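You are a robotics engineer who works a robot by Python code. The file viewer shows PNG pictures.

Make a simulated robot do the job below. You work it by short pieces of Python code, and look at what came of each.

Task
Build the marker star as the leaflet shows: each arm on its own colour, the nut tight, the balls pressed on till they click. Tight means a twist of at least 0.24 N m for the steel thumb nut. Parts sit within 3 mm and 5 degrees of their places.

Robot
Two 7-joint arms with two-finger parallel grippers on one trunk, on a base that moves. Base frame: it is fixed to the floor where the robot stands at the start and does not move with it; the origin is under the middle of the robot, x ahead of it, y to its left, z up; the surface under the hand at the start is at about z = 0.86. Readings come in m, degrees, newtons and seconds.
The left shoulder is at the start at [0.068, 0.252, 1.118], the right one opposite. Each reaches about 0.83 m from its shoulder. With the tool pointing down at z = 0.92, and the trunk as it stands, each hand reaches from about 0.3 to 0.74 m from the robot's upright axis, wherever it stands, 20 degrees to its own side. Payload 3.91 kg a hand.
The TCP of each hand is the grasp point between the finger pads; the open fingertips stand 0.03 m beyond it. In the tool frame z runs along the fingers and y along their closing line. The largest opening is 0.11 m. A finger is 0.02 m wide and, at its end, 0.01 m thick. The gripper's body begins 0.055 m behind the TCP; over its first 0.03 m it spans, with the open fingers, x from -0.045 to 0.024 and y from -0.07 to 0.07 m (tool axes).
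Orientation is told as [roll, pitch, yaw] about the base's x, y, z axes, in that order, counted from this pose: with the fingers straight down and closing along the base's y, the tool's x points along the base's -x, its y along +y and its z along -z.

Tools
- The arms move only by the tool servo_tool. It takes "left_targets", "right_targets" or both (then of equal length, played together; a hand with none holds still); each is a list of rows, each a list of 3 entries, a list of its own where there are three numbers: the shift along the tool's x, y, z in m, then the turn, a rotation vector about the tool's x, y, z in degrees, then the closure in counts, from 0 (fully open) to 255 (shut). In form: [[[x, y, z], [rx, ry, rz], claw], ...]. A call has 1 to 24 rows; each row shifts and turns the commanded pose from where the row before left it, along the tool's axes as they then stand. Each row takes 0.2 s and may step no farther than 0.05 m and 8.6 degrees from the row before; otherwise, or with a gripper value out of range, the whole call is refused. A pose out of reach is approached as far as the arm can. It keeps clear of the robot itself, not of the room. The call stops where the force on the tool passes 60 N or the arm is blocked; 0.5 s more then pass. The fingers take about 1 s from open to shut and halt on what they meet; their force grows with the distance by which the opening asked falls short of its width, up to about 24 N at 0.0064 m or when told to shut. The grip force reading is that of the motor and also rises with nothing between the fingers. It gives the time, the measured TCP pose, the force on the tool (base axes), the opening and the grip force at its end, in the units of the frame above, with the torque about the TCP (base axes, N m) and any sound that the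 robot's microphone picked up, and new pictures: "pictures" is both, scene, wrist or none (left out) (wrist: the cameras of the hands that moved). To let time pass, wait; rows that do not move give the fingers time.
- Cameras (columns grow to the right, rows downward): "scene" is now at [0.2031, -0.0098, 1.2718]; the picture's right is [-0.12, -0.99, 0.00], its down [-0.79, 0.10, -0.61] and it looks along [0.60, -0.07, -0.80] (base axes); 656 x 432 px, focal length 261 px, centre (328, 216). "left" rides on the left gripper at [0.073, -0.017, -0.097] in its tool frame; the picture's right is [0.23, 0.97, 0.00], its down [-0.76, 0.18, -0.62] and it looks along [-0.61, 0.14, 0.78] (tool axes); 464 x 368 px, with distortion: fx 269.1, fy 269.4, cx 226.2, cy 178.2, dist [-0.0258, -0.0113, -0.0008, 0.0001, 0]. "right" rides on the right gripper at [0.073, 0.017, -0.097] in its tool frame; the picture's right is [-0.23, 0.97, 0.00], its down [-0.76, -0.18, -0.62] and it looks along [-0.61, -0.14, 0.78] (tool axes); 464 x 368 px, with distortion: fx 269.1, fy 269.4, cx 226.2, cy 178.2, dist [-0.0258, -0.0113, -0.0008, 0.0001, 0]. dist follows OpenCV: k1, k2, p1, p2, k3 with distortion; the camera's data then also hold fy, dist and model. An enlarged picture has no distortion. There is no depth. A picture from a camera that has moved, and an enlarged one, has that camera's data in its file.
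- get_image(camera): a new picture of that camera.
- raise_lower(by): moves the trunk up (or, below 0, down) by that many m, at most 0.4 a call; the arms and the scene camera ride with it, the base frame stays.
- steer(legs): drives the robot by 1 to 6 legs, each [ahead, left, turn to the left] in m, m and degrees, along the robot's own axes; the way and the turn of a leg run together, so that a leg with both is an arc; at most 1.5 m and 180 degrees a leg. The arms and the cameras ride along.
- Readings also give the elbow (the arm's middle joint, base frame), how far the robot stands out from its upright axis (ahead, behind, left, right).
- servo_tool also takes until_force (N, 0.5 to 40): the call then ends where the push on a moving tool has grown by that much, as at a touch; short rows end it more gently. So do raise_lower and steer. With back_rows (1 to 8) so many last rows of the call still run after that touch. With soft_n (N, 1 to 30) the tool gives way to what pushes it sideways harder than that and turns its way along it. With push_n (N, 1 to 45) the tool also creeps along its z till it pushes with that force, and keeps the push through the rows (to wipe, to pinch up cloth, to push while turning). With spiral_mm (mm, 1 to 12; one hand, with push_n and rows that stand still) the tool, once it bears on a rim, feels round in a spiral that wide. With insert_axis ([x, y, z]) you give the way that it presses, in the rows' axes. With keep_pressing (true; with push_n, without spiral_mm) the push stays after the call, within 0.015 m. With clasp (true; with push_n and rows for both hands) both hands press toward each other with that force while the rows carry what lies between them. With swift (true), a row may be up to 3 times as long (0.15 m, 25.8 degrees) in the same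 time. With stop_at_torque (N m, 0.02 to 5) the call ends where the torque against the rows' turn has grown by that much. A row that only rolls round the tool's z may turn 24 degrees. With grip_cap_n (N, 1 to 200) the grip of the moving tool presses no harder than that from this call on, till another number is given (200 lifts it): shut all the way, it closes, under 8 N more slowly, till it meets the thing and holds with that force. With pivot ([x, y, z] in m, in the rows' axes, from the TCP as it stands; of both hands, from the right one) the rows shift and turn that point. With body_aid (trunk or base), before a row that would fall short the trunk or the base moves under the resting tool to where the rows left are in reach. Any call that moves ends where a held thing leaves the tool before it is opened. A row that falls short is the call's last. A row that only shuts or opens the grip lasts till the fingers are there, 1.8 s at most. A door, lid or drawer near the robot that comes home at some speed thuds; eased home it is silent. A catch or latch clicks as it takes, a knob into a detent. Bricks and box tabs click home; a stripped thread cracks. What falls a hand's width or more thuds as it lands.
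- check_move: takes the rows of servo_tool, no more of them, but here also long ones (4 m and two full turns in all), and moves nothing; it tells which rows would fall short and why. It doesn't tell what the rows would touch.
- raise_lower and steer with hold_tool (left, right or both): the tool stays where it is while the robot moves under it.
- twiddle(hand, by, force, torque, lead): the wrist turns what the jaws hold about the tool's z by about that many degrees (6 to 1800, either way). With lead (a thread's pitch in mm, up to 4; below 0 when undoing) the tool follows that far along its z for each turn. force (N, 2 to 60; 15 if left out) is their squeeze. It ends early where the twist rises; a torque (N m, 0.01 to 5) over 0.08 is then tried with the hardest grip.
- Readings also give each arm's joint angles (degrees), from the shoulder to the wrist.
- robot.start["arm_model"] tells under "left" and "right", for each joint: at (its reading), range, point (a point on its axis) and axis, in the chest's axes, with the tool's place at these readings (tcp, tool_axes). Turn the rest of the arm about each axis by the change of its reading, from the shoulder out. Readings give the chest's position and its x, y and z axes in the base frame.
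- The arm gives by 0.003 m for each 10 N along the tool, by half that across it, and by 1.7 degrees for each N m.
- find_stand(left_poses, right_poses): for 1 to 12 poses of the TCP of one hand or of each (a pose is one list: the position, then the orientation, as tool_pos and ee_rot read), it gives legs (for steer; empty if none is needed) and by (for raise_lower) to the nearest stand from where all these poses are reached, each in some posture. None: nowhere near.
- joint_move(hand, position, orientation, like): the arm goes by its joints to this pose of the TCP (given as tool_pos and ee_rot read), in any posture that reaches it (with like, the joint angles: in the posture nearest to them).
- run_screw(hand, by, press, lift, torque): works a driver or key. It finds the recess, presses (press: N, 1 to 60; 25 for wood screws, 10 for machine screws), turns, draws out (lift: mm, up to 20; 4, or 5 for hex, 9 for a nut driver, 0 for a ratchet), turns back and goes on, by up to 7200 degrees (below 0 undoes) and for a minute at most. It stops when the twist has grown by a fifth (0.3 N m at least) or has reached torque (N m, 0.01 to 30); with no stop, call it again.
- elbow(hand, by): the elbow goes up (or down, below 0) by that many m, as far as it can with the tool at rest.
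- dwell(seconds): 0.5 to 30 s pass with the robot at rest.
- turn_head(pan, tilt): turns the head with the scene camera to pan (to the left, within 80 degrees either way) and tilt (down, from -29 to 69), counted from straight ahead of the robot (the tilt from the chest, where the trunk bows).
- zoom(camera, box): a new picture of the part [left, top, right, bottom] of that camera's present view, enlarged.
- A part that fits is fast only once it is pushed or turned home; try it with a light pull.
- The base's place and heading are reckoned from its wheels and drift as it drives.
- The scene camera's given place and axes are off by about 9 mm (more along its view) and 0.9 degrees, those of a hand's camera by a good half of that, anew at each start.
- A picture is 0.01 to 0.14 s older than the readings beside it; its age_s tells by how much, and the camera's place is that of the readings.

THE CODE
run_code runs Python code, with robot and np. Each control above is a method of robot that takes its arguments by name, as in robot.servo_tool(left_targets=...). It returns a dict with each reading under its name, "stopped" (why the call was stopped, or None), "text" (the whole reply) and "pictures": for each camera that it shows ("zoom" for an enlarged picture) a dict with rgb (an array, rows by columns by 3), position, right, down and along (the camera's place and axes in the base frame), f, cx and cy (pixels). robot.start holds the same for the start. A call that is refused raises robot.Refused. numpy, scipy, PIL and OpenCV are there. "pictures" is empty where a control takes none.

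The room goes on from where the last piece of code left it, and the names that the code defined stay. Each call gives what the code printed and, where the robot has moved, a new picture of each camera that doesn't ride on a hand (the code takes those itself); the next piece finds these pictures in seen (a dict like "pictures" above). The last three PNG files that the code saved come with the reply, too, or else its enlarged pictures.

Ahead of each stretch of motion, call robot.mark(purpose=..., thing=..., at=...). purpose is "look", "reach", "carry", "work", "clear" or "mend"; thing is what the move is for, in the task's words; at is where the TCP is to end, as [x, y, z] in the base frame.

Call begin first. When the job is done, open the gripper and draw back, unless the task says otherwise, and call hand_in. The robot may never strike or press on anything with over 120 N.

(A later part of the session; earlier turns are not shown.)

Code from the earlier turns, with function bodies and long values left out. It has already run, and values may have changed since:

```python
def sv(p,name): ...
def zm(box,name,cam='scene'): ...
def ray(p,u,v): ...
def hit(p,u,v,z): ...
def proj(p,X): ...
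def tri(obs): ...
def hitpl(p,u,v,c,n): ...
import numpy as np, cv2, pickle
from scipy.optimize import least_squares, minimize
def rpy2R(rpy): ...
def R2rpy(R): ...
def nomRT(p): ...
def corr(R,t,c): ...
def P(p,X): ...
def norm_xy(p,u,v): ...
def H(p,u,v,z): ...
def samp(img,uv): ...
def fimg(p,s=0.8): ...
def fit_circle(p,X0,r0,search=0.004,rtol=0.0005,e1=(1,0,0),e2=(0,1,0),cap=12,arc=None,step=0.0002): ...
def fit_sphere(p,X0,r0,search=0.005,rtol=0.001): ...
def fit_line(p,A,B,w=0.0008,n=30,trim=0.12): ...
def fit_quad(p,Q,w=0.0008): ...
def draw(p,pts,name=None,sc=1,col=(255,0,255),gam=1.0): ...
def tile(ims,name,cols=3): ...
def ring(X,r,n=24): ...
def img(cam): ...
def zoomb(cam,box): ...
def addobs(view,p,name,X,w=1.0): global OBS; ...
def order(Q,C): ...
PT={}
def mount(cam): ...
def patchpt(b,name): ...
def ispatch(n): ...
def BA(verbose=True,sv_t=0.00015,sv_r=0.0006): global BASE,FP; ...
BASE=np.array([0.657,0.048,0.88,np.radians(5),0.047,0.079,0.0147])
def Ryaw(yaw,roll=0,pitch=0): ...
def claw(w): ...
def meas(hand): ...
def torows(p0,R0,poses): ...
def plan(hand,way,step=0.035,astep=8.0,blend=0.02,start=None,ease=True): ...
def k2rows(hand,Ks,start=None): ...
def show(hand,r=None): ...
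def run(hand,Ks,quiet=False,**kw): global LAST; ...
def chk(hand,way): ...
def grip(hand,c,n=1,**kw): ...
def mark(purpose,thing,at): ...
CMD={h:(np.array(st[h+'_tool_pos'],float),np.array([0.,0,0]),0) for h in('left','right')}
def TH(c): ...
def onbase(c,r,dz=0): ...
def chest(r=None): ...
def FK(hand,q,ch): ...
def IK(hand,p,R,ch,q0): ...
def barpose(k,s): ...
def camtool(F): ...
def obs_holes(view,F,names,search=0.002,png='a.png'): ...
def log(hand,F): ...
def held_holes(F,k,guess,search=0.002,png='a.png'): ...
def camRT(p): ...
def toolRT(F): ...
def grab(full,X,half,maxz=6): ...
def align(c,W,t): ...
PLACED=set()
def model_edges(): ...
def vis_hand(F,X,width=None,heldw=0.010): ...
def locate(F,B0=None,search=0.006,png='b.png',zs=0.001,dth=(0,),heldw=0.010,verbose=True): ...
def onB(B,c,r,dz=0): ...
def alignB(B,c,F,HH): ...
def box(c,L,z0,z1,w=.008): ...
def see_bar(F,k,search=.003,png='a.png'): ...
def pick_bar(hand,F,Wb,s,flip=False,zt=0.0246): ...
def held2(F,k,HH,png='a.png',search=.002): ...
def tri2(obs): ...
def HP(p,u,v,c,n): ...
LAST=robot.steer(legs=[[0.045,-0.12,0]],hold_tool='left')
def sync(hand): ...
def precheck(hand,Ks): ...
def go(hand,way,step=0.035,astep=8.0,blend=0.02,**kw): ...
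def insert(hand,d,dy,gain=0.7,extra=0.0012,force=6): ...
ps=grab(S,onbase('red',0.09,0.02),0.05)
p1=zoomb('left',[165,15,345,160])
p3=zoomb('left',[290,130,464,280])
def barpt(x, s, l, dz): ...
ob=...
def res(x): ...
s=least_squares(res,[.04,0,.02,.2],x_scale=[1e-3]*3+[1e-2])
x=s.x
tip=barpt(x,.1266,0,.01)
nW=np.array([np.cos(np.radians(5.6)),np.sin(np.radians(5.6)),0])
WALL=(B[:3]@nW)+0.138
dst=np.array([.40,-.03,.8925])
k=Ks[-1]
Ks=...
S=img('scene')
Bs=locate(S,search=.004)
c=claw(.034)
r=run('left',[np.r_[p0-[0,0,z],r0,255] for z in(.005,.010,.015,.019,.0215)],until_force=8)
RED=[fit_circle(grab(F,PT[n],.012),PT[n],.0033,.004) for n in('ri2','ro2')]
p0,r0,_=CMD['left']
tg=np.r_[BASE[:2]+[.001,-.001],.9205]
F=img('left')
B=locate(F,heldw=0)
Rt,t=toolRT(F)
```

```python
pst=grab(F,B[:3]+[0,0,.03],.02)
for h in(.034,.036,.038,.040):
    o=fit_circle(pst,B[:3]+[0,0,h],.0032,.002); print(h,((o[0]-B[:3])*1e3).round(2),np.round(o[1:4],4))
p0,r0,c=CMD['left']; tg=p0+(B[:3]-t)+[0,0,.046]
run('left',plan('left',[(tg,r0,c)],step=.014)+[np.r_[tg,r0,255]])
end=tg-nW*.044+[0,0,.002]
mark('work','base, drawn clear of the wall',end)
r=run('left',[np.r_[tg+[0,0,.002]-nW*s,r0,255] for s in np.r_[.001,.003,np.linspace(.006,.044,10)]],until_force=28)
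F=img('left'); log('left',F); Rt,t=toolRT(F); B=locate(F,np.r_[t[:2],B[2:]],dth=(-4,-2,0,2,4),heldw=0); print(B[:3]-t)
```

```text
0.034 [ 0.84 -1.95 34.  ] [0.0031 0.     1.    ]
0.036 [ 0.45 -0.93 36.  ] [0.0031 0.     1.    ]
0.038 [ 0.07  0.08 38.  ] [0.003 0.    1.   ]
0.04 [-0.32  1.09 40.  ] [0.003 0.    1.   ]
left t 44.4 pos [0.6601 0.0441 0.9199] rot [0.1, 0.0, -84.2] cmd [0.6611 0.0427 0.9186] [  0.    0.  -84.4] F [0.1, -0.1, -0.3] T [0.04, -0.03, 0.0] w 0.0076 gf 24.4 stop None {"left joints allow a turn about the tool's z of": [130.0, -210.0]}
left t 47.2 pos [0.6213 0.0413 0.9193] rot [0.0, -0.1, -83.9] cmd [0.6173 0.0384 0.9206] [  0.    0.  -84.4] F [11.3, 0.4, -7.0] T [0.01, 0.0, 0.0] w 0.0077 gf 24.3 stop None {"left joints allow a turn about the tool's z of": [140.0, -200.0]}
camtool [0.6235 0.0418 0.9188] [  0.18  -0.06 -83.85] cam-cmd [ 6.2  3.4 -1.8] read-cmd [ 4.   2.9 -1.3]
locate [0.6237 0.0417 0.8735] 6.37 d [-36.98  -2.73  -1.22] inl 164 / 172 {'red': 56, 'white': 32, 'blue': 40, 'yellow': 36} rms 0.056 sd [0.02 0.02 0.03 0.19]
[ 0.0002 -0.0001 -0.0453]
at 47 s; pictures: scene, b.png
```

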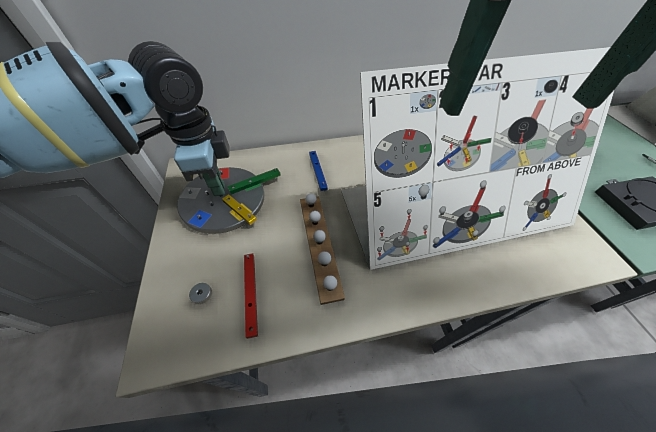

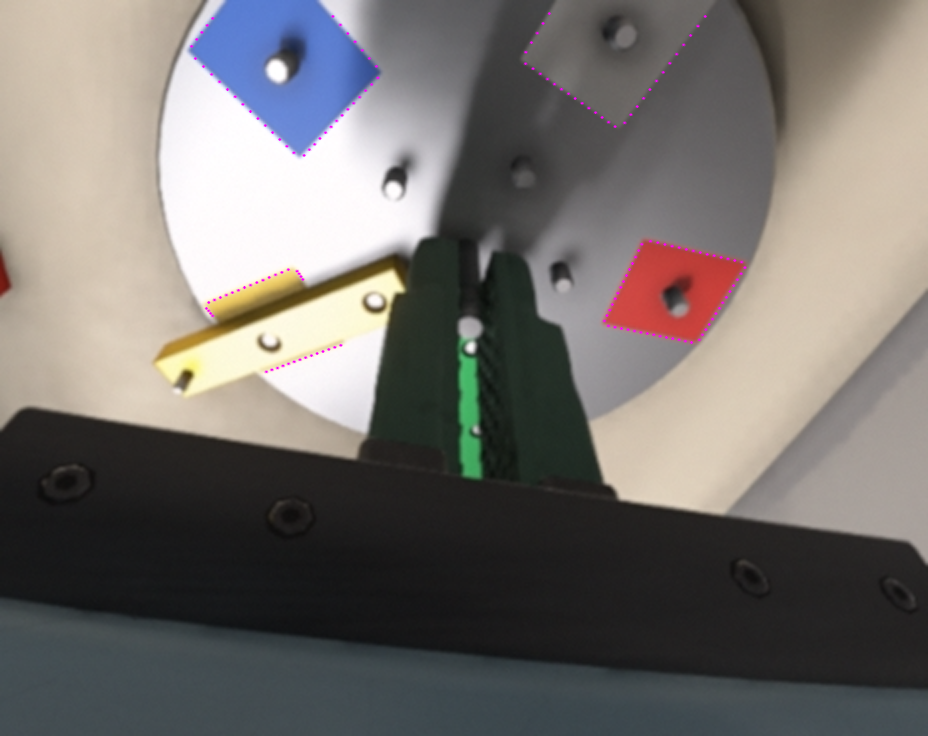

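```python
B00=BASE.copy()
p0,r0,_=CMD['left']; c=claw(.034)
run('left',[np.r_[p0-nW*.002,r0,255],np.r_[p0-nW*.004,r0,255],np.r_[p0-nW*.004,r0,c]])
F=img('left'); B=locate(F,B,heldw=0,png=None)
PT['ri'],PT['ro']=RED[0][0],RED[1][0]
g,yaw=barpose('r',0.036); print(g,yaw); p0,r0,_=CMD['left']
mark('reach','red arm',[g[0],g[1],.893])
go('left',[(p0+[0,0,.045],r0,c),(np.array([.50,0,.975]),-25,c),(np.array([g[0]+.005,g[1],.95]),yaw,c),(np.array([g[0]-.001,g[1]-.0005,.913]),yaw,c)],blend=.015)
F=img('left'); log('left',F); Wb=see_bar(F,'r',.004)
S=img('scene'); Bs=locate(S,B,search=.004)
```

```text
left t 48.3 pos [0.6138 0.0397 0.9229] rot [0.2, 0.1, -84.4] cmd [0.6133 0.038  0.9206] [  0.    0.  -84.4] F [-0.6, 0.4, -0.5] T [-0.01, -0.03, 0.01] w 0.0346 gf 0.0 stop None {"left joints allow a turn about the tool's z of": [140.0, -200.0]}
locate [0.6194 0.0406 0.8734] 6.43 d [-41.32  -3.78  -1.35] inl 165 / 165 {'red': 54, 'white': 32, 'blue': 41, 'yellow': 16, 'green': 22} rms 0.062 sd [0.02 0.02 0.03 0.2 ]
[ 0.3933 -0.0303  0.8682] 5.606273914538546
left t 51.7 pos [ 0.394  -0.03    0.9141] rot [-0.2, -0.2, 5.6] cmd [ 0.3923 -0.0308  0.913 ] [0.  0.  5.6] F [0.3, -0.8, 0.0] T [0.0, 0.0, 0.02] w 0.0346 gf 0.1 stop None {"left joints allow a turn about the tool's z of": [270.0, -70.0]}
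camtool [ 0.3943 -0.0296  0.9137] [-0.13 -0.1   5.75] cam-cmd [2.  1.2 0.7] read-cmd [1.7 0.8 1.1]
ri [1.1  1.01 0.  ] [0.0034 0.     0.9861]
ro [1.14 0.98 0.  ] [0.0034 0.     1.    ]
locate [0.6198 0.0408 0.8752] 6.32 d [-40.89  -3.64   0.43] inl 74 / 256 {'red': 9, 'white': 3, 'blue': 4, 'yellow': 37, 'green': 21} rms 0.082 sd [0.16 0.07 0.18 0.34]
at 52 s; pictures: scene, a.png, b.png
```

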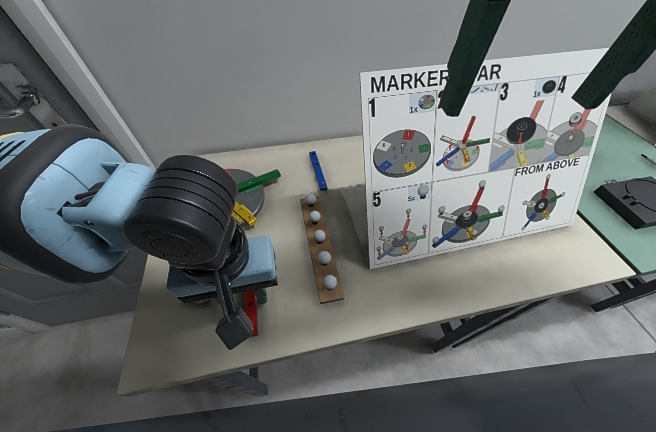

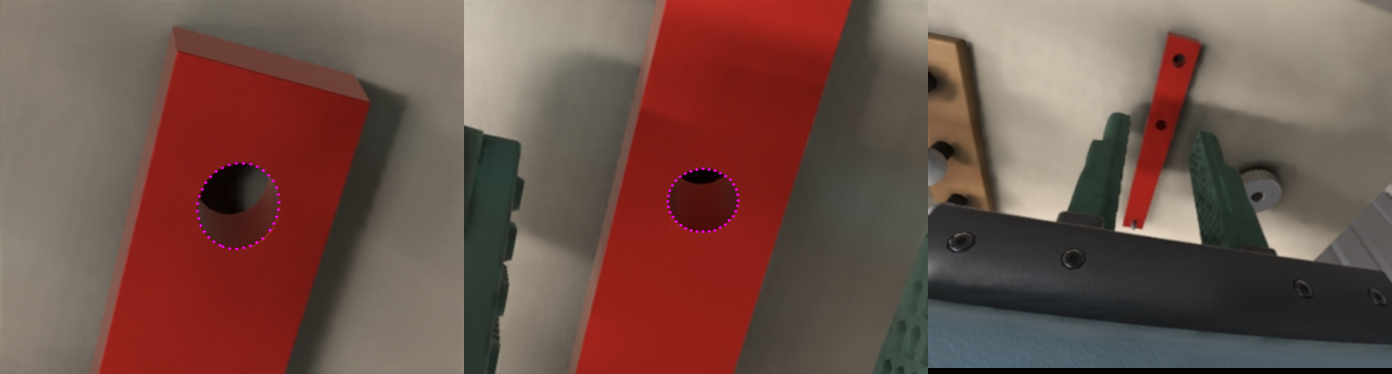

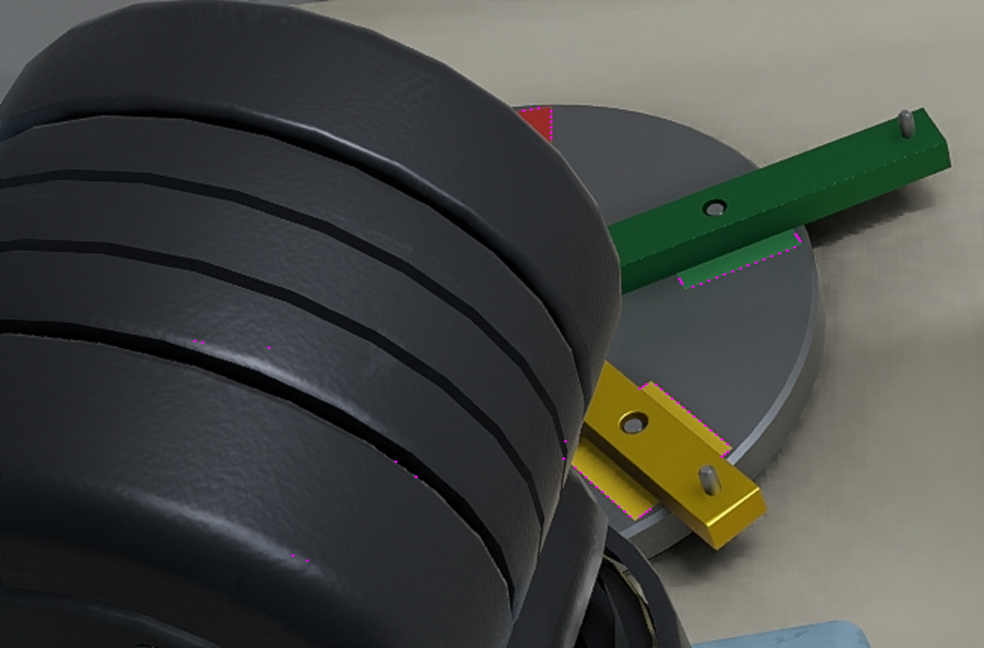

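```python
BASE=BASE.copy(); BASE[:4]=[.6200,.0408,.8745,np.radians(6.38)]
HH=pick_bar('left',F,Wb,0.036,zt=0.024)
F=img('left'); log('left',F); HH=held2(F,'r',HH,png=None)
assert 0.012<LAST['left_grip_width']<0.018
tg=onbase('red',0.028+HH[0,0],0.0095+HH[0,2]+0.013)+[-.0005,-0.0012,-.0012]; yaw=np.degrees(TH('red'))
mark('carry','red arm',tg-[0,0,.013])
p0,r0,_=CMD['left']
go('left',[(p0+[0,0,.045],r0[2],255),(np.array([.48,-.005,.97]),yaw,255),(np.r_[tg[:2],.968],yaw,255),(tg,yaw,255)],step=.033,blend=.015)
F=img('left'); log('left',F); HH=held2(F,'r',HH); B=locate(F); d,dy=alignB(B,'red',F,HH)
```

```text
corr [  0.1   0.3 -21.5] -0.2
left t 52.9 pos [ 0.3926 -0.0291  0.8922] rot [-0.2, 0.0, 5.6] cmd [ 0.3925 -0.0305  0.8915] [0.  0.  5.4] F [-0.3, 0.2, -0.1] T [-0.03, 0.05, 0.0] w 0.0156 gf 24.2 stop None {"left joints allow a turn about the tool's z of": [270.0, -70.0]}
camtool [ 0.3928 -0.0292  0.8924] [-0.24 -0.06  5.7 ] cam-cmd [0.3 1.3 0.9] read-cmd [0.1 1.4 0.7]
hole [35.04  0.29 24.  ] [0.0034 0.     0.9861]
hole [-0.59  0.03 24.  ] [0.0033 0.     0.9861]
spacing 0.03563
scaled [[34.7, 0.5, 25.2], [-1.3, 0.23, 25.2]]
left t 55.9 pos [0.6829 0.0505 0.9215] rot [0.1, 0.1, 6.6] cmd [0.6818 0.0466 0.921 ] [0.  0.  6.4] F [-0.1, 0.2, -0.4] T [-0.03, 0.0, 0.01] w 0.0156 gf 24.1 stop None {"left joints allow a turn about the tool's z of": [220.0, -120.0]}
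camtool [0.6825 0.0508 0.9222] [ 0.14 -0.06  6.55] cam-cmd [0.7 4.2 1.2] read-cmd [1.1 3.9 0.5]
hole [34.72  0.47 25.2 ] [0.0034 0.     0.9861]
hole [-1.32  0.29 25.2 ] [0.0034 0.     0.9444]
spacing 0.03604
scaled [[34.76, 0.45, 25.06], [-1.24, 0.26, 25.06]]
locate [0.6197 0.0436 0.8747] 6.37 d [-0.34  2.8   0.16] inl 85 / 85 {'red': 7, 'white': 56, 'green': 22} rms 0.049 sd [0.02 0.03 0.05 0.29]
shift [ -0.41  -0.53 -12.98] dyaw 0.11 tilt [ 0.14 -0.06  6.55]
at 56 s; pictures: scene, a.png, b.png
```

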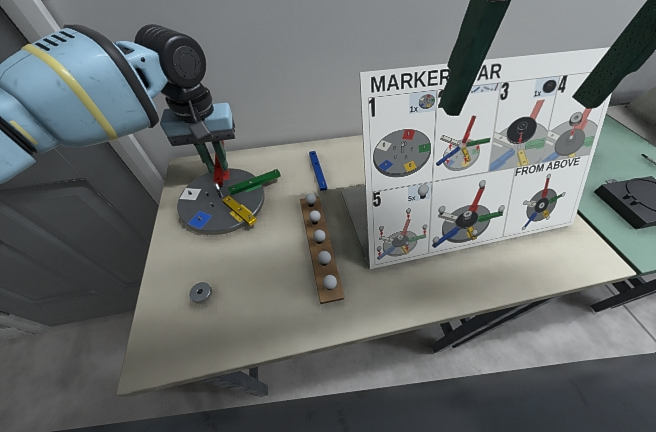

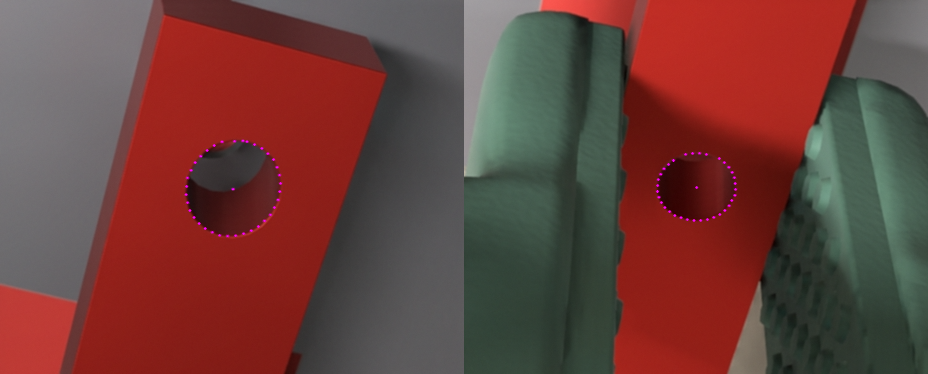

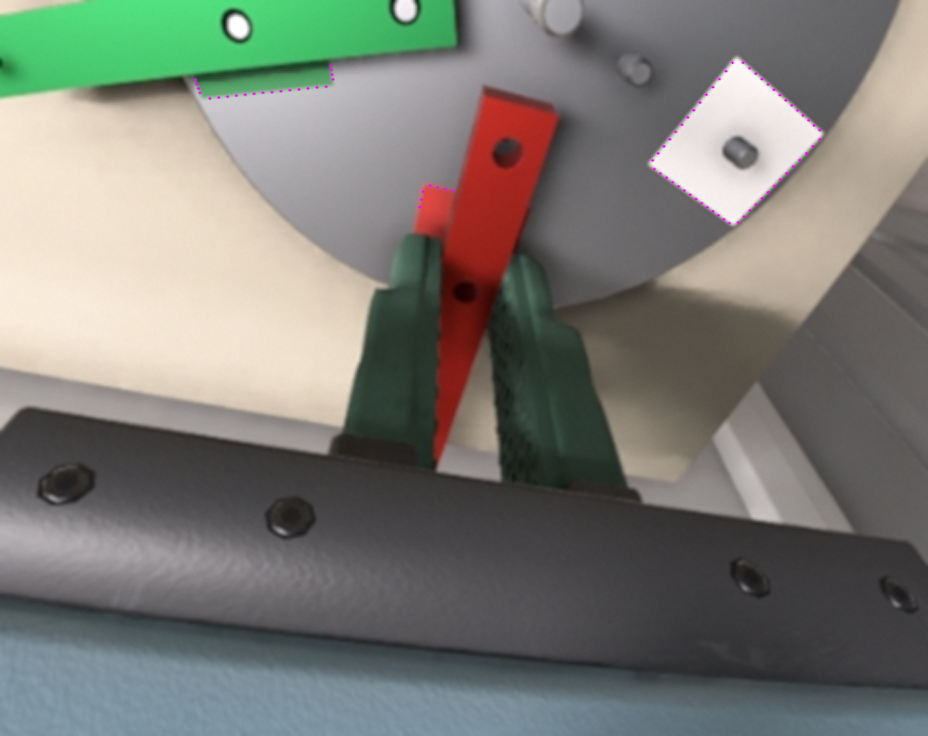

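```python
r=insert('left',d,dy,gain=0.9)
F=img('left'); log('left',F); B=locate(F,B,search=.003,png=None); HH2=held2(F,'r',HH); d,dy=alignB(B,'red',F,HH)
S=img('scene'); sv(grab(S,onbase('red',0.06,0.005),0.03),'b.png')
```

```text
left t 57.5 pos [0.6801 0.0496 0.9163] rot [0.2, 0.0, 6.6] cmd [0.6814 0.0461 0.9068] [0.  0.  6.5] F [0.6, 2.0, -0.1] T [0.05, -0.01, 0.0] w 0.0156 gf 24.2 stop stopped in row 6 (left hand): the force on the tool changed by as much as was asked; the commanded pose now lies on the row's line, as far along as the tool got {"left joints allow a turn about the tool's z of": [220.0, -120.0], 'stopped in row 6 (left hand)': "the force on the tool changed by as much as was asked; the commanded pose now lies on the row's line, as far along as the tool got"}
camtool [0.6822 0.0483 0.9167] [ 0.22 -0.13  6.54] cam-cmd [0.7 2.2 9.9] read-cmd [-1.3  3.5  9.5]
locate [0.6202 0.0425 0.874 ] 6.33 d [ 0.22  1.73 -0.52] inl 78 / 83 {'white': 56, 'green': 22} rms 0.046 sd [0.02 0.03 0.05 0.29]
hole [34.75  0.44 25.06] [0.0034 0.     0.8472]
hole [-1.25  0.24 25.06] [0.0034 0.     0.9028]
spacing 0.03601
scaled [[34.76, 0.43, 25.03], [-1.24, 0.24, 25.03]]
shift [ 0.42  0.79 -8.16] dyaw 0.08 tilt [ 0.22 -0.13  6.54]
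at 58 s; pictures: scene, a.png, b.png
```

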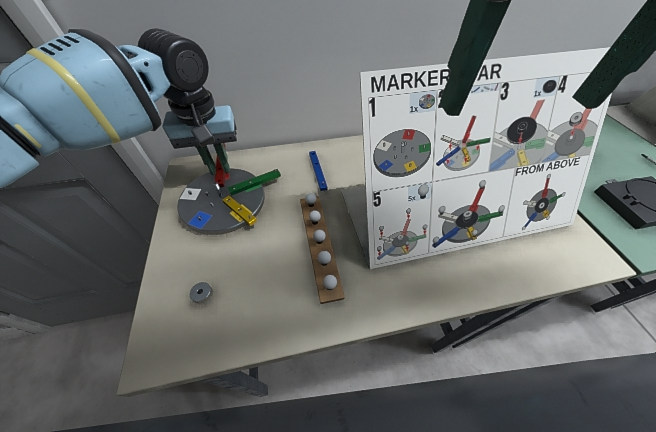

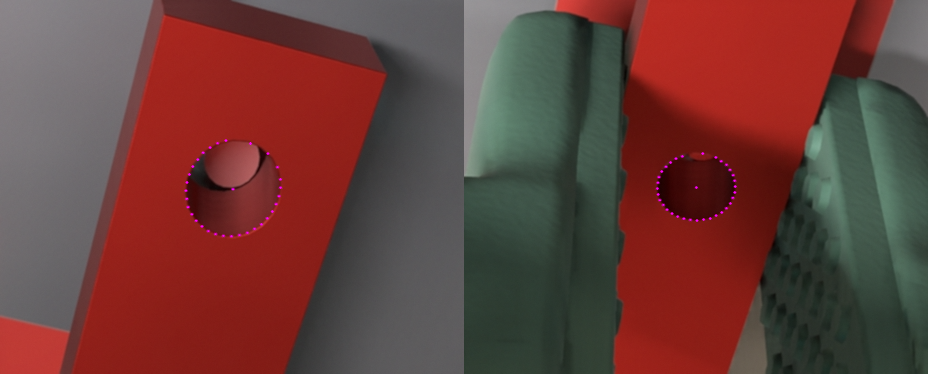

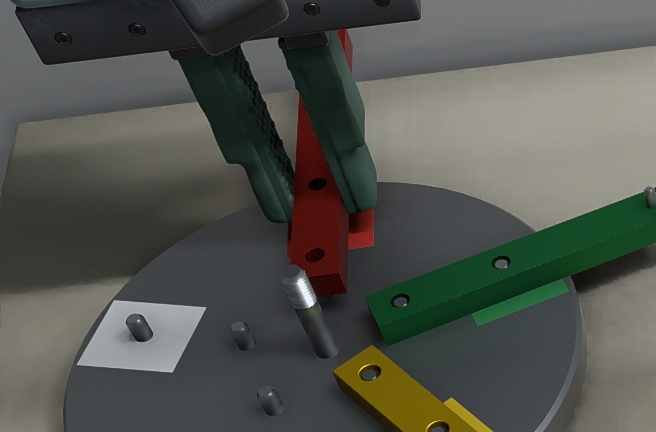

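```python
def syncz(hand,dz=-.0005):
    p,r,c=CMD[hand]; p=p.copy(); p[2]=LAST[hand+'_tool_pos'][2]+dz; CMD[hand]=(p,r,c)
syncz('left')
def insert(hand,d,dy,gain=0.7,extra=0.0012,force=6,z1=.001):
    p0,r0,c=CMD[hand]; dd=np.array([d[0],d[1],0])*gain; D=-d[2]+extra
    zs=np.linspace(z1,D,int(np.ceil(D/.003))+1)
    r=run(hand,[np.r_[p0+dd+[0,0,-z],r0+[0,0,dy],c] for z in zs],until_force=force)
    if r['stopped']: syncz(hand)
    return r
r=insert('left',d,dy,gain=1.3,z1=0.0002,force=7)
F=img('left'); log('left',F); B=locate(F,B,search=.003,png=None); HH2=held2(F,'r',HH); d,dy=alignB(B,'red',F,HH)
S=img('scene'); sv(grab(S,onbase('red',0.06,0.005),0.03),'b.png')
```

```text
left t 58.9 pos [0.6828 0.0496 0.9153] rot [0.2, 0.1, 6.6] cmd [0.682  0.0471 0.9064] [0.  0.  6.6] F [-1.8, 1.4, -1.8] T [0.08, 0.04, 0.0] w 0.0156 gf 23.8 stop stopped in row 4 (left hand): the force on the tool changed by as much as was asked; the commanded pose now lies on the row's line, as far along as the tool got {"left joints allow a turn about the tool's z of": [220.0, -120.0], 'stopped in row 4 (left hand)': "the force on the tool changed by as much as was asked; the commanded pose now lies on the row's line, as far along as the tool got"}
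camtool [0.6842 0.0486 0.9151] [0.18 0.05 6.56] cam-cmd [2.2 1.5 0.3] read-cmd [0.8 2.5 0.5]
locate [0.6212 0.0422 0.8736] 6.39 d [ 1.18  1.35 -0.86] inl 85 / 85 {'red': 7, 'white': 56, 'green': 22} rms 0.049 sd [0.02 0.03 0.04 0.29]
hole [34.76  0.45 25.06] [0.0034 0.     0.9306]
hole [-1.26  0.24 25.06] [0.0033 0.     0.9167]
spacing 0.03601
scaled [[34.77, 0.44, 25.02], [-1.23, 0.23, 25.02]]
shift [-0.55  0.18 -6.91] dyaw 0.12 tilt [0.18 0.05 6.56]
at 59 s; pictures: scene, a.png, b.png
```

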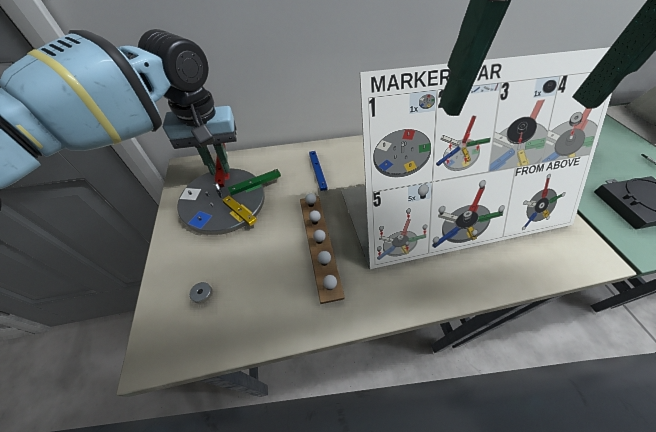

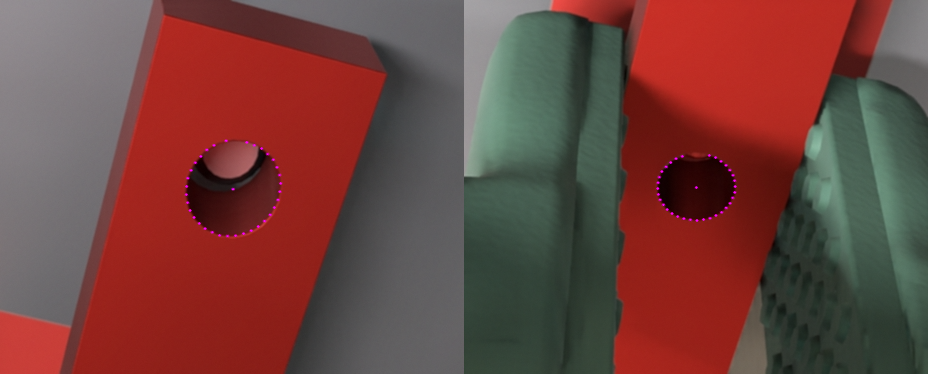

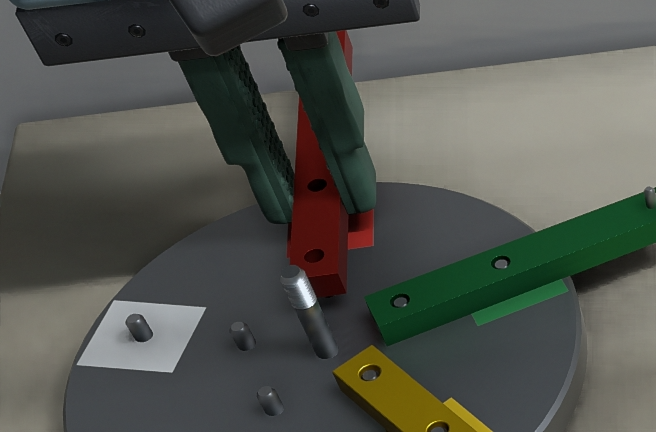

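```python
r=insert('left',np.array([-.0008,.0004,d[2]]),dy,gain=1,z1=0.0002,force=11)
F=img('left'); log('left',F); B=locate(F,B,search=.003,png=None); HH2=held2(F,'r',HH); d,dy=alignB(B,'red',F,HH)
S=img('scene'); sv(grab(S,onbase('red',0.06,0.005),0.03),'b.png')
```

```text
left t 60.1 pos [0.681  0.0495 0.9095] rot [0.1, -0.1, 6.7] cmd [0.6812 0.0475 0.9067] [0.  0.  6.7] F [2.9, 1.4, 2.2] T [0.1, -0.06, 0.02] w 0.0156 gf 24.0 stop None {"left joints allow a turn about the tool's z of": [220.0, -120.0]}
camtool [0.6827 0.0495 0.9106] [ 0.14 -0.21  6.59] cam-cmd [1.5 1.9 3.9] read-cmd [-0.2  2.   2.8]
locate [0.6207 0.0431 0.8749] 6.37 d [0.67 2.25 0.39] inl 78 / 82 {'white': 56, 'green': 22} rms 0.045 sd [0.02 0.03 0.04 0.29]
hole [34.75  0.45 25.06] [0.0034 0.     1.    ]
hole [-1.26  0.23 25.06] [0.0033 0.     0.8194]
spacing 0.03601
scaled [[34.76, 0.45, 25.03], [-1.24, 0.23, 25.03]]
shift [ 0.29  0.23 -1.1 ] dyaw 0.07 tilt [ 0.14 -0.21  6.59]
at 60 s; pictures: scene, a.png, b.png
```

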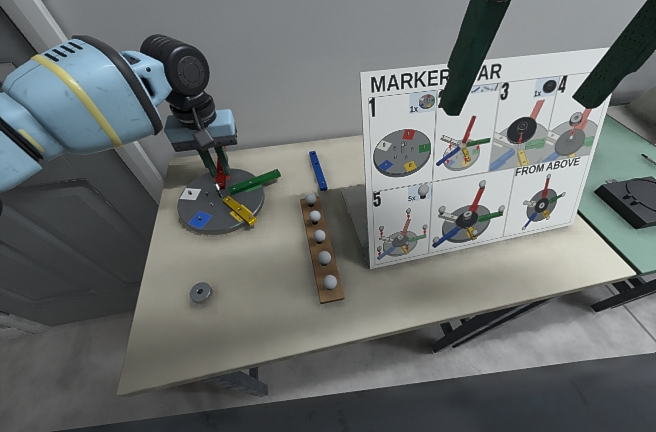

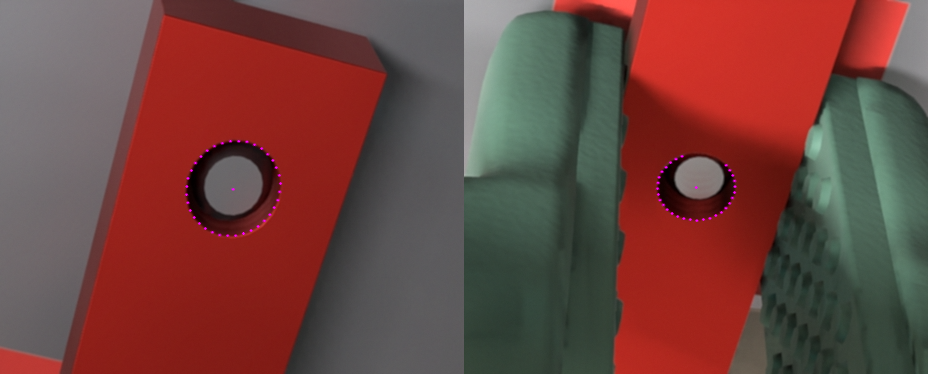

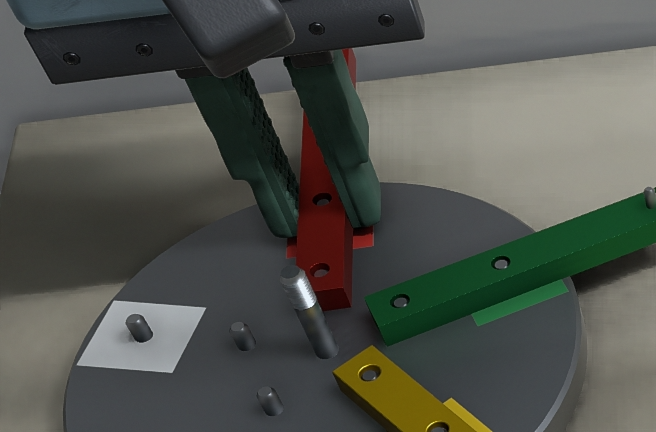

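```python
p0,r0,_=CMD['left']; c=claw(.034); p1=p0+[.0006,.0004,-.0012]
run('left',[np.r_[p1,r0,255]]*2+[np.r_[p1,r0,c]])
PLACED.add('red')
F=img('left'); log('left',F); B=locate(F,B,search=.003,png=None)
tile([grab(F,onB(B,'red',r_,.01),.012)['rgb'] for r_ in(.028,.064)],'a.png')
S=img('scene'); sv(grab(S,onbase('red',0.06,0.005),0.03),'b.png')
```

```text
left t 61.0 pos [0.6815 0.0483 0.9061] rot [0.0, 0.0, 6.9] cmd [0.6818 0.0479 0.9055] [0.  0.  6.7] F [0.3, 0.6, 0.5] T [0.02, 0.0, 0.02] w 0.0346 gf 0.1 stop None {'left_mean force': [0.23, 0.88, 1.35], 'right_mean force': [-0.39, 0.04, -0.47], "left joints allow a turn about the tool's z of": [220.0, -120.0]}
camtool [0.6817 0.049  0.9063] [0.04 0.01 6.9 ] cam-cmd [-0.1  1.1  0.8] read-cmd [-0.3  0.4  0.6]
locate [0.6199 0.043  0.8743] 6.45 d [-0.1   2.19 -0.17] inl 95 / 96 {'red': 17, 'white': 56, 'green': 22} rms 0.053 sd [0.02 0.02 0.04 0.29]
at 61 s; pictures: scene, a.png, b.png
```

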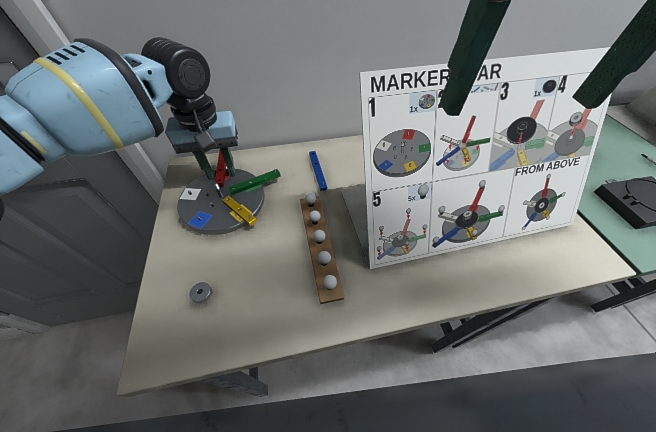

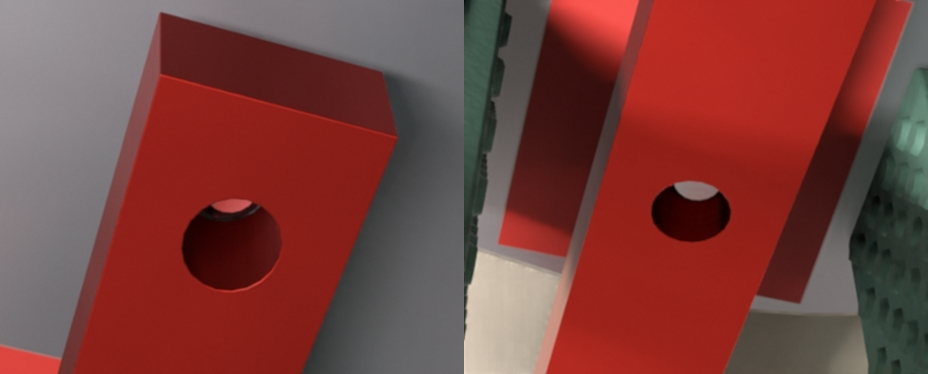

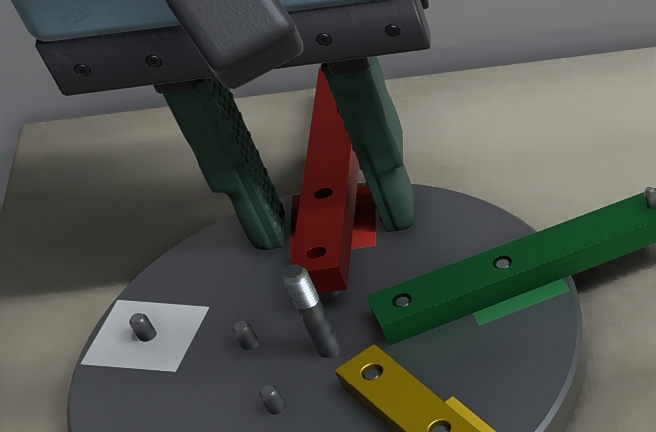

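```python
p0,r0,c=CMD['left']; park=np.array([.40,.11,.98])
mark('clear','red arm',park)
go('left',[(p0+[0,0,.07],r0,c),(park,0,claw(.06))],blend=.025)
mark('reach','blue arm',[.712,-.158,.893])
LAST=robot.raise_lower(by=0.125); print(LAST['text']); sync('left'); sync('right')
S=img('scene'); sv(grab(S,onbase('red',0.05,0.005),0.05),'b.png')
```

```text
left t 63.7 pos [0.3995 0.1123 0.9801] rot [-0.1, 0.1, 0.1] cmd [0.4  0.11 0.98] [0. 0. 0.] F [-0.5, 0.5, 0.2] T [0.0, 0.02, 0.0] w 0.0585 gf 0.2 stop None {"left joints allow a turn about the tool's z of": [250.0, -90.0]}
time: 65.8
left_tool_pos: [0.4002, 0.112, 1.1044]
left_ee_rot: [0.0, 0.3, 0.1]
left_force: [1.0, -0.6, -0.1]
left_wrist_torque: [-0.02, 0.02, -0.01]
left_grip_width: 0.0585
left_gripper_force: 0.2
left_joint angles: [83.9, 52.0, -64.7, 124.7, 90.3, -106.3, 70.7]
left_elbow: [0.2739, 0.3795, 1.2085]
right_tool_pos: [0.4324, -0.3116, 1.3138]
right_ee_rot: [0.2, 0.1, 0.0]
right_force: [-0.1, -0.7, 0.4]
right_wrist_torque: [-0.01, 0.02, -0.02]
right_grip_width: 0.1098
right_gripper_force: 0.1
right_joint angles: [120.2, 39.2, -73.7, 100.4, -66.1, 115.0, -110.8]
right_elbow: [0.3088, -0.5577, 1.3643]
trunk travel left (down, up): [-0.508, 0.007]
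robot x, y, heading: [0.044, -0.1207, 0.0]
stands out: [0.435, 0.28, 0.571, 0.514]
chest position: [0.0358, -0.119, 1.2571]
chest axes: [[0.9882, 0.0021, -0.1531], [-0.0021, 1.0, 0.0], [0.1531, 0.0003, 0.9882]]
head pan, tilt: [-6.9, 52.7]
at 66 s; pictures: scene, b.png
```

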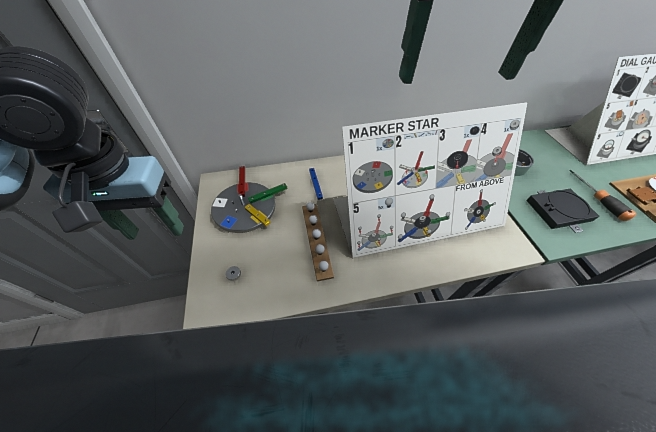

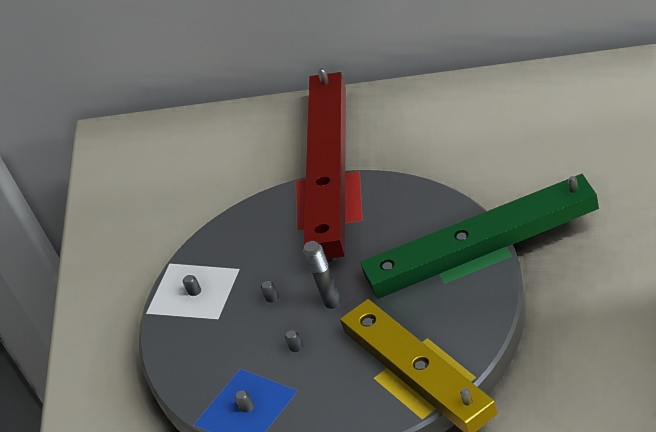

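```python
LAST=robot.steer(legs=[[0.112,0.022,20]]); print(LAST['text']); sync('left'); sync('right')
S=img('scene'); Bs=locate(S,search=.012,dth=(-1,-.5,0,.5,1)); Rf=img('right'); sv(Rf,'a.png')
```

```text
time: 70.1
left_tool_pos: [0.4099, 0.2009, 1.1058]
left_ee_rot: [0.0, 0.1, 12.2]
left_force: [0.1, -0.6, -0.5]
left_wrist_torque: [-0.01, 0.0, 0.01]
left_grip_width: 0.0585
left_gripper_force: 0.1
left_joint angles: [84.1, 52.1, -64.7, 124.8, 90.4, -106.3, 70.8]
left_elbow: [0.2322, 0.4393, 1.21]
right_tool_pos: [0.5301, -0.2068, 1.3155]
right_ee_rot: [0.1, -0.2, 12.1]
right_force: [-0.1, 0.2, 0.1]
right_wrist_torque: [0.03, 0.01, 0.03]
right_grip_width: 0.1098
right_gripper_force: 0.1
right_joint angles: [120.4, 39.2, -73.7, 100.4, -66.2, 115.1, -110.9]
right_elbow: [0.4613, -0.4738, 1.3647]
trunk travel left (down, up): [-0.508, 0.007]
robot x, y, heading: [0.1077, -0.0999, 12.0]
stands out: [0.433, 0.28, 0.571, 0.514]
chest position: [0.0994, -0.102, 1.2588]
chest axes: [[0.9662, 0.2086, -0.1516], [-0.211, 0.9775, 0.0], [0.1481, 0.032, 0.9884]]
head pan, tilt: [-6.9, 52.7]
stops so far: 1
stopped in leg 1: the robot was blocked (the scanner: something stands in the base's way); the commanded pose is now the measured one
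locate [0.6197 0.0397 0.8754] 6.17 d [-0.28 -1.14  0.9 ] inl 209 / 244 {'red': 36, 'white': 56, 'blue': 56, 'yellow': 40, 'green': 21} rms 0.104 sd [0.1  0.04 0.13 0.2 ]
at 70 s; pictures: scene, b.png, a.png
```

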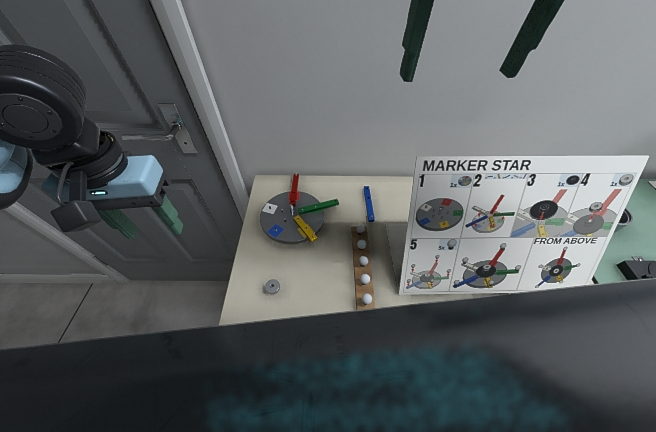

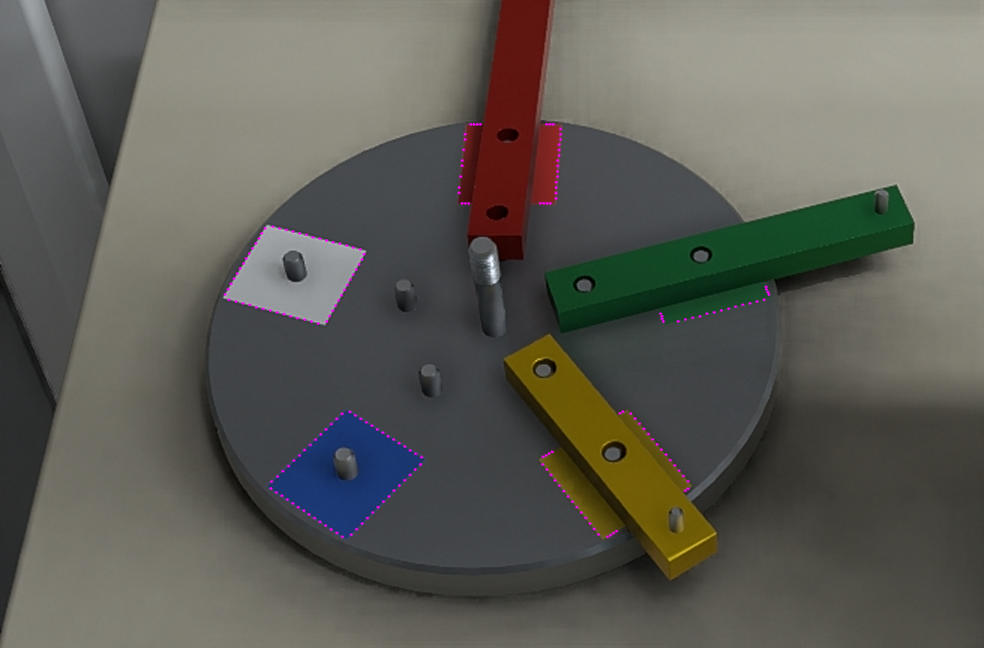

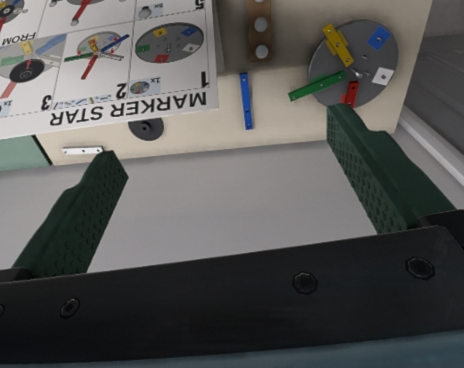

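```python
pw=zoomb('right',[45,120,125,183]); pc=zoomb('right',[108,97,188,160]); tile([pw['rgb'],pc['rgb']],'a.png')
Br=locate(Rf,search=.008,heldw=0,dth=(-.5,0,.5))
print(H(Rf,62,152,.868),H(Rf,102,149,.868),H(Rf,146,127,.875))
Rf1=Rf
```

```text
locate [0.6177 0.0406 0.8768] 6.26 d [-2.27 -0.21  2.3 ] inl 188 / 200 {'white': 56, 'blue': 56, 'yellow': 44, 'green': 32} rms 0.09 sd [0.03 0.06 0.12 0.23]
[ 0.8028 -0.6012  0.868 ] [ 0.796  -0.5008  0.868 ] [ 0.7362 -0.3817  0.875 ]
at 70 s; pictures: a.png, b.png
```

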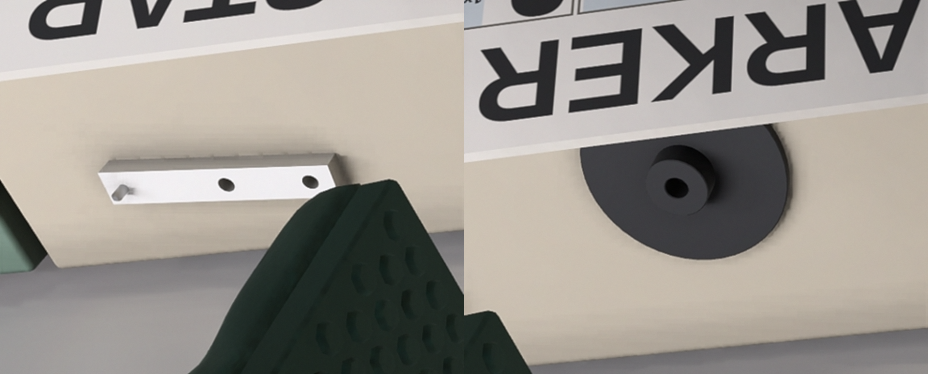

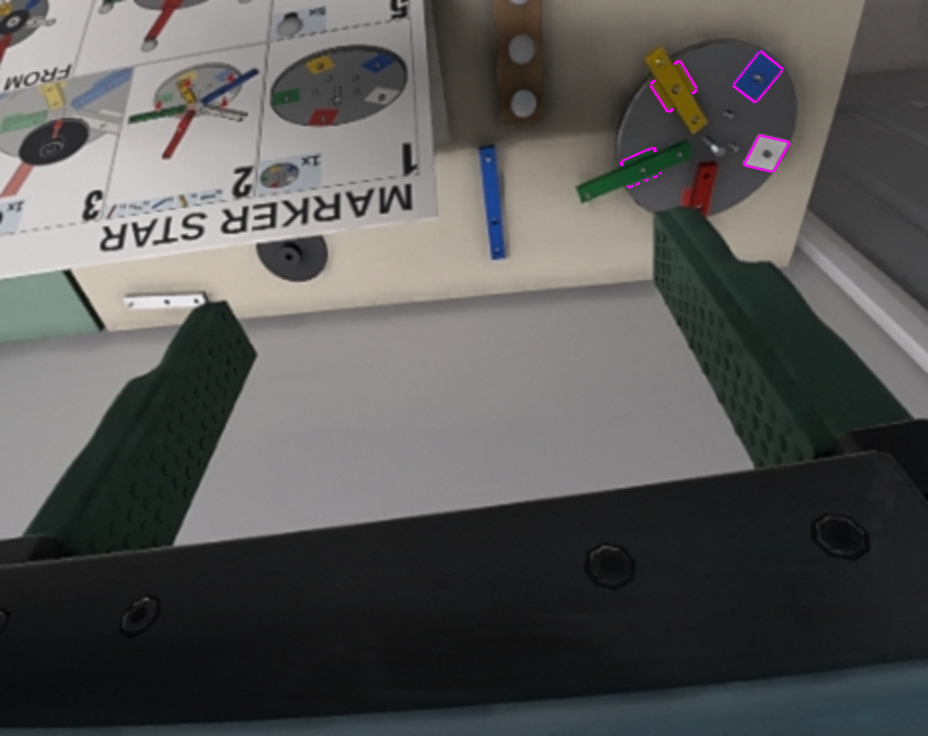

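```python
zz=.8682+.002
wi=fit_circle(pw,H(pw,310,182,zz),.0034,.001); wo=fit_circle(pw,H(pw,226,184,zz),.0034,.001); print(wi[:4],wo[:4],np.linalg.norm(wi[0]-wo[0]))
cs=[H(pw,*uv,zz) for uv in[(98,172),(113,204),(329,166)]]; print(cs,'len',np.linalg.norm(cs[0]-cs[2]))
PT['wi']=wi[0]+[.002,0,-.002]; PT['wo']=wo[0]+[.002,0,-.002]; print(barpose('w',.039),WALL-barpose('w',.039)[0]@nW)
print('table edge',WALL-H(pw,200,255,.860)@nW)
o=fit_circle(pc,np.r_[H(pc,221,166,.864)],.04,.006,.003,step=.0005); print('cap disc',o[:4]); CAP=o[0]
for h in(.876,.88,.884):
    o=fit_circle(pc,H(pc,212,187,h),.0045,.001); print(h,o[:4])
o=fit_circle(pc,H(pc,212,187,.88),.012,.001,.002); print('hub',o[:4])
S=img('scene'); p=zoomb('scene',[0,30,300,250]); a,b,J=FK('left',LAST['left_joint angles'],chest()); cpos=camRT(S)[1]; print(cpos)
def sil(X,r):
    d=X-cpos; D=np.linalg.norm(d); d/=D; e1=np.cross(d,[0,0,1]); e1/=np.linalg.norm(e1); e2=np.cross(d,e1); t=np.linspace(0,6.28,80)[:,None]
    return X+(np.cos(t)*e1+np.sin(t)*e2)*r/np.sqrt(1-(r/D)**2)
bx=[a+b@np.array([x,y,z]) for x in(-.045,.024) for y in(-.07,-.06,.06,.07) for z in(-.055,-.085)]
draw(p,[sil(J[5],.05),sil(J[5],.065),bx,J[5]],'a.png',1.6,gam=.7)
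```

```text
(array([ 0.7984, -0.5101,  0.8702]), np.float64(0.0032380646957870184), np.float64(3.861423166624202e-05), np.float64(1.0)) (array([ 0.7992, -0.5458,  0.8702]), np.float64(0.003243233678765639), np.float64(4.099540078428666e-05), np.float64(1.0)) 0.035723539535007266
[array([ 0.7923, -0.5971,  0.8702]), array([ 0.8084, -0.5972,  0.8702]), array([ 0.7908, -0.4997,  0.8702])] len 0.09738436325462149
(array([ 0.8013, -0.549 ,  0.8682]), np.float64(-88.65923082287172)) 0.05846829326114389
table edge 0.019974687702675742
cap disc (array([ 0.7379, -0.3847,  0.864 ]), np.float64(0.0404294871820297), np.float64(0.00015201551496177223), np.float64(0.5138888888888888))
0.876 (array([ 0.7392, -0.3858,  0.876 ]), np.float64(0.004378466495467419), np.float64(7.298741971597217e-05), np.float64(1.0))
0.88 (array([ 0.7371, -0.3844,  0.88  ]), np.float64(0.004346815443083449), np.float64(7.132785170933989e-05), np.float64(1.0))
0.884 (array([ 0.7349, -0.383 ,  0.884 ]), np.float64(0.004312677100678387), np.float64(7.07022517128263e-05), np.float64(1.0))
hub (array([ 0.7368, -0.3842,  0.88  ]), np.float64(0.01155282393426815), np.float64(0.00010332750331419652), np.float64(0.7916666666666666))
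[ 0.21   -0.0898  1.4223]
at 70 s; pictures: a.png
```

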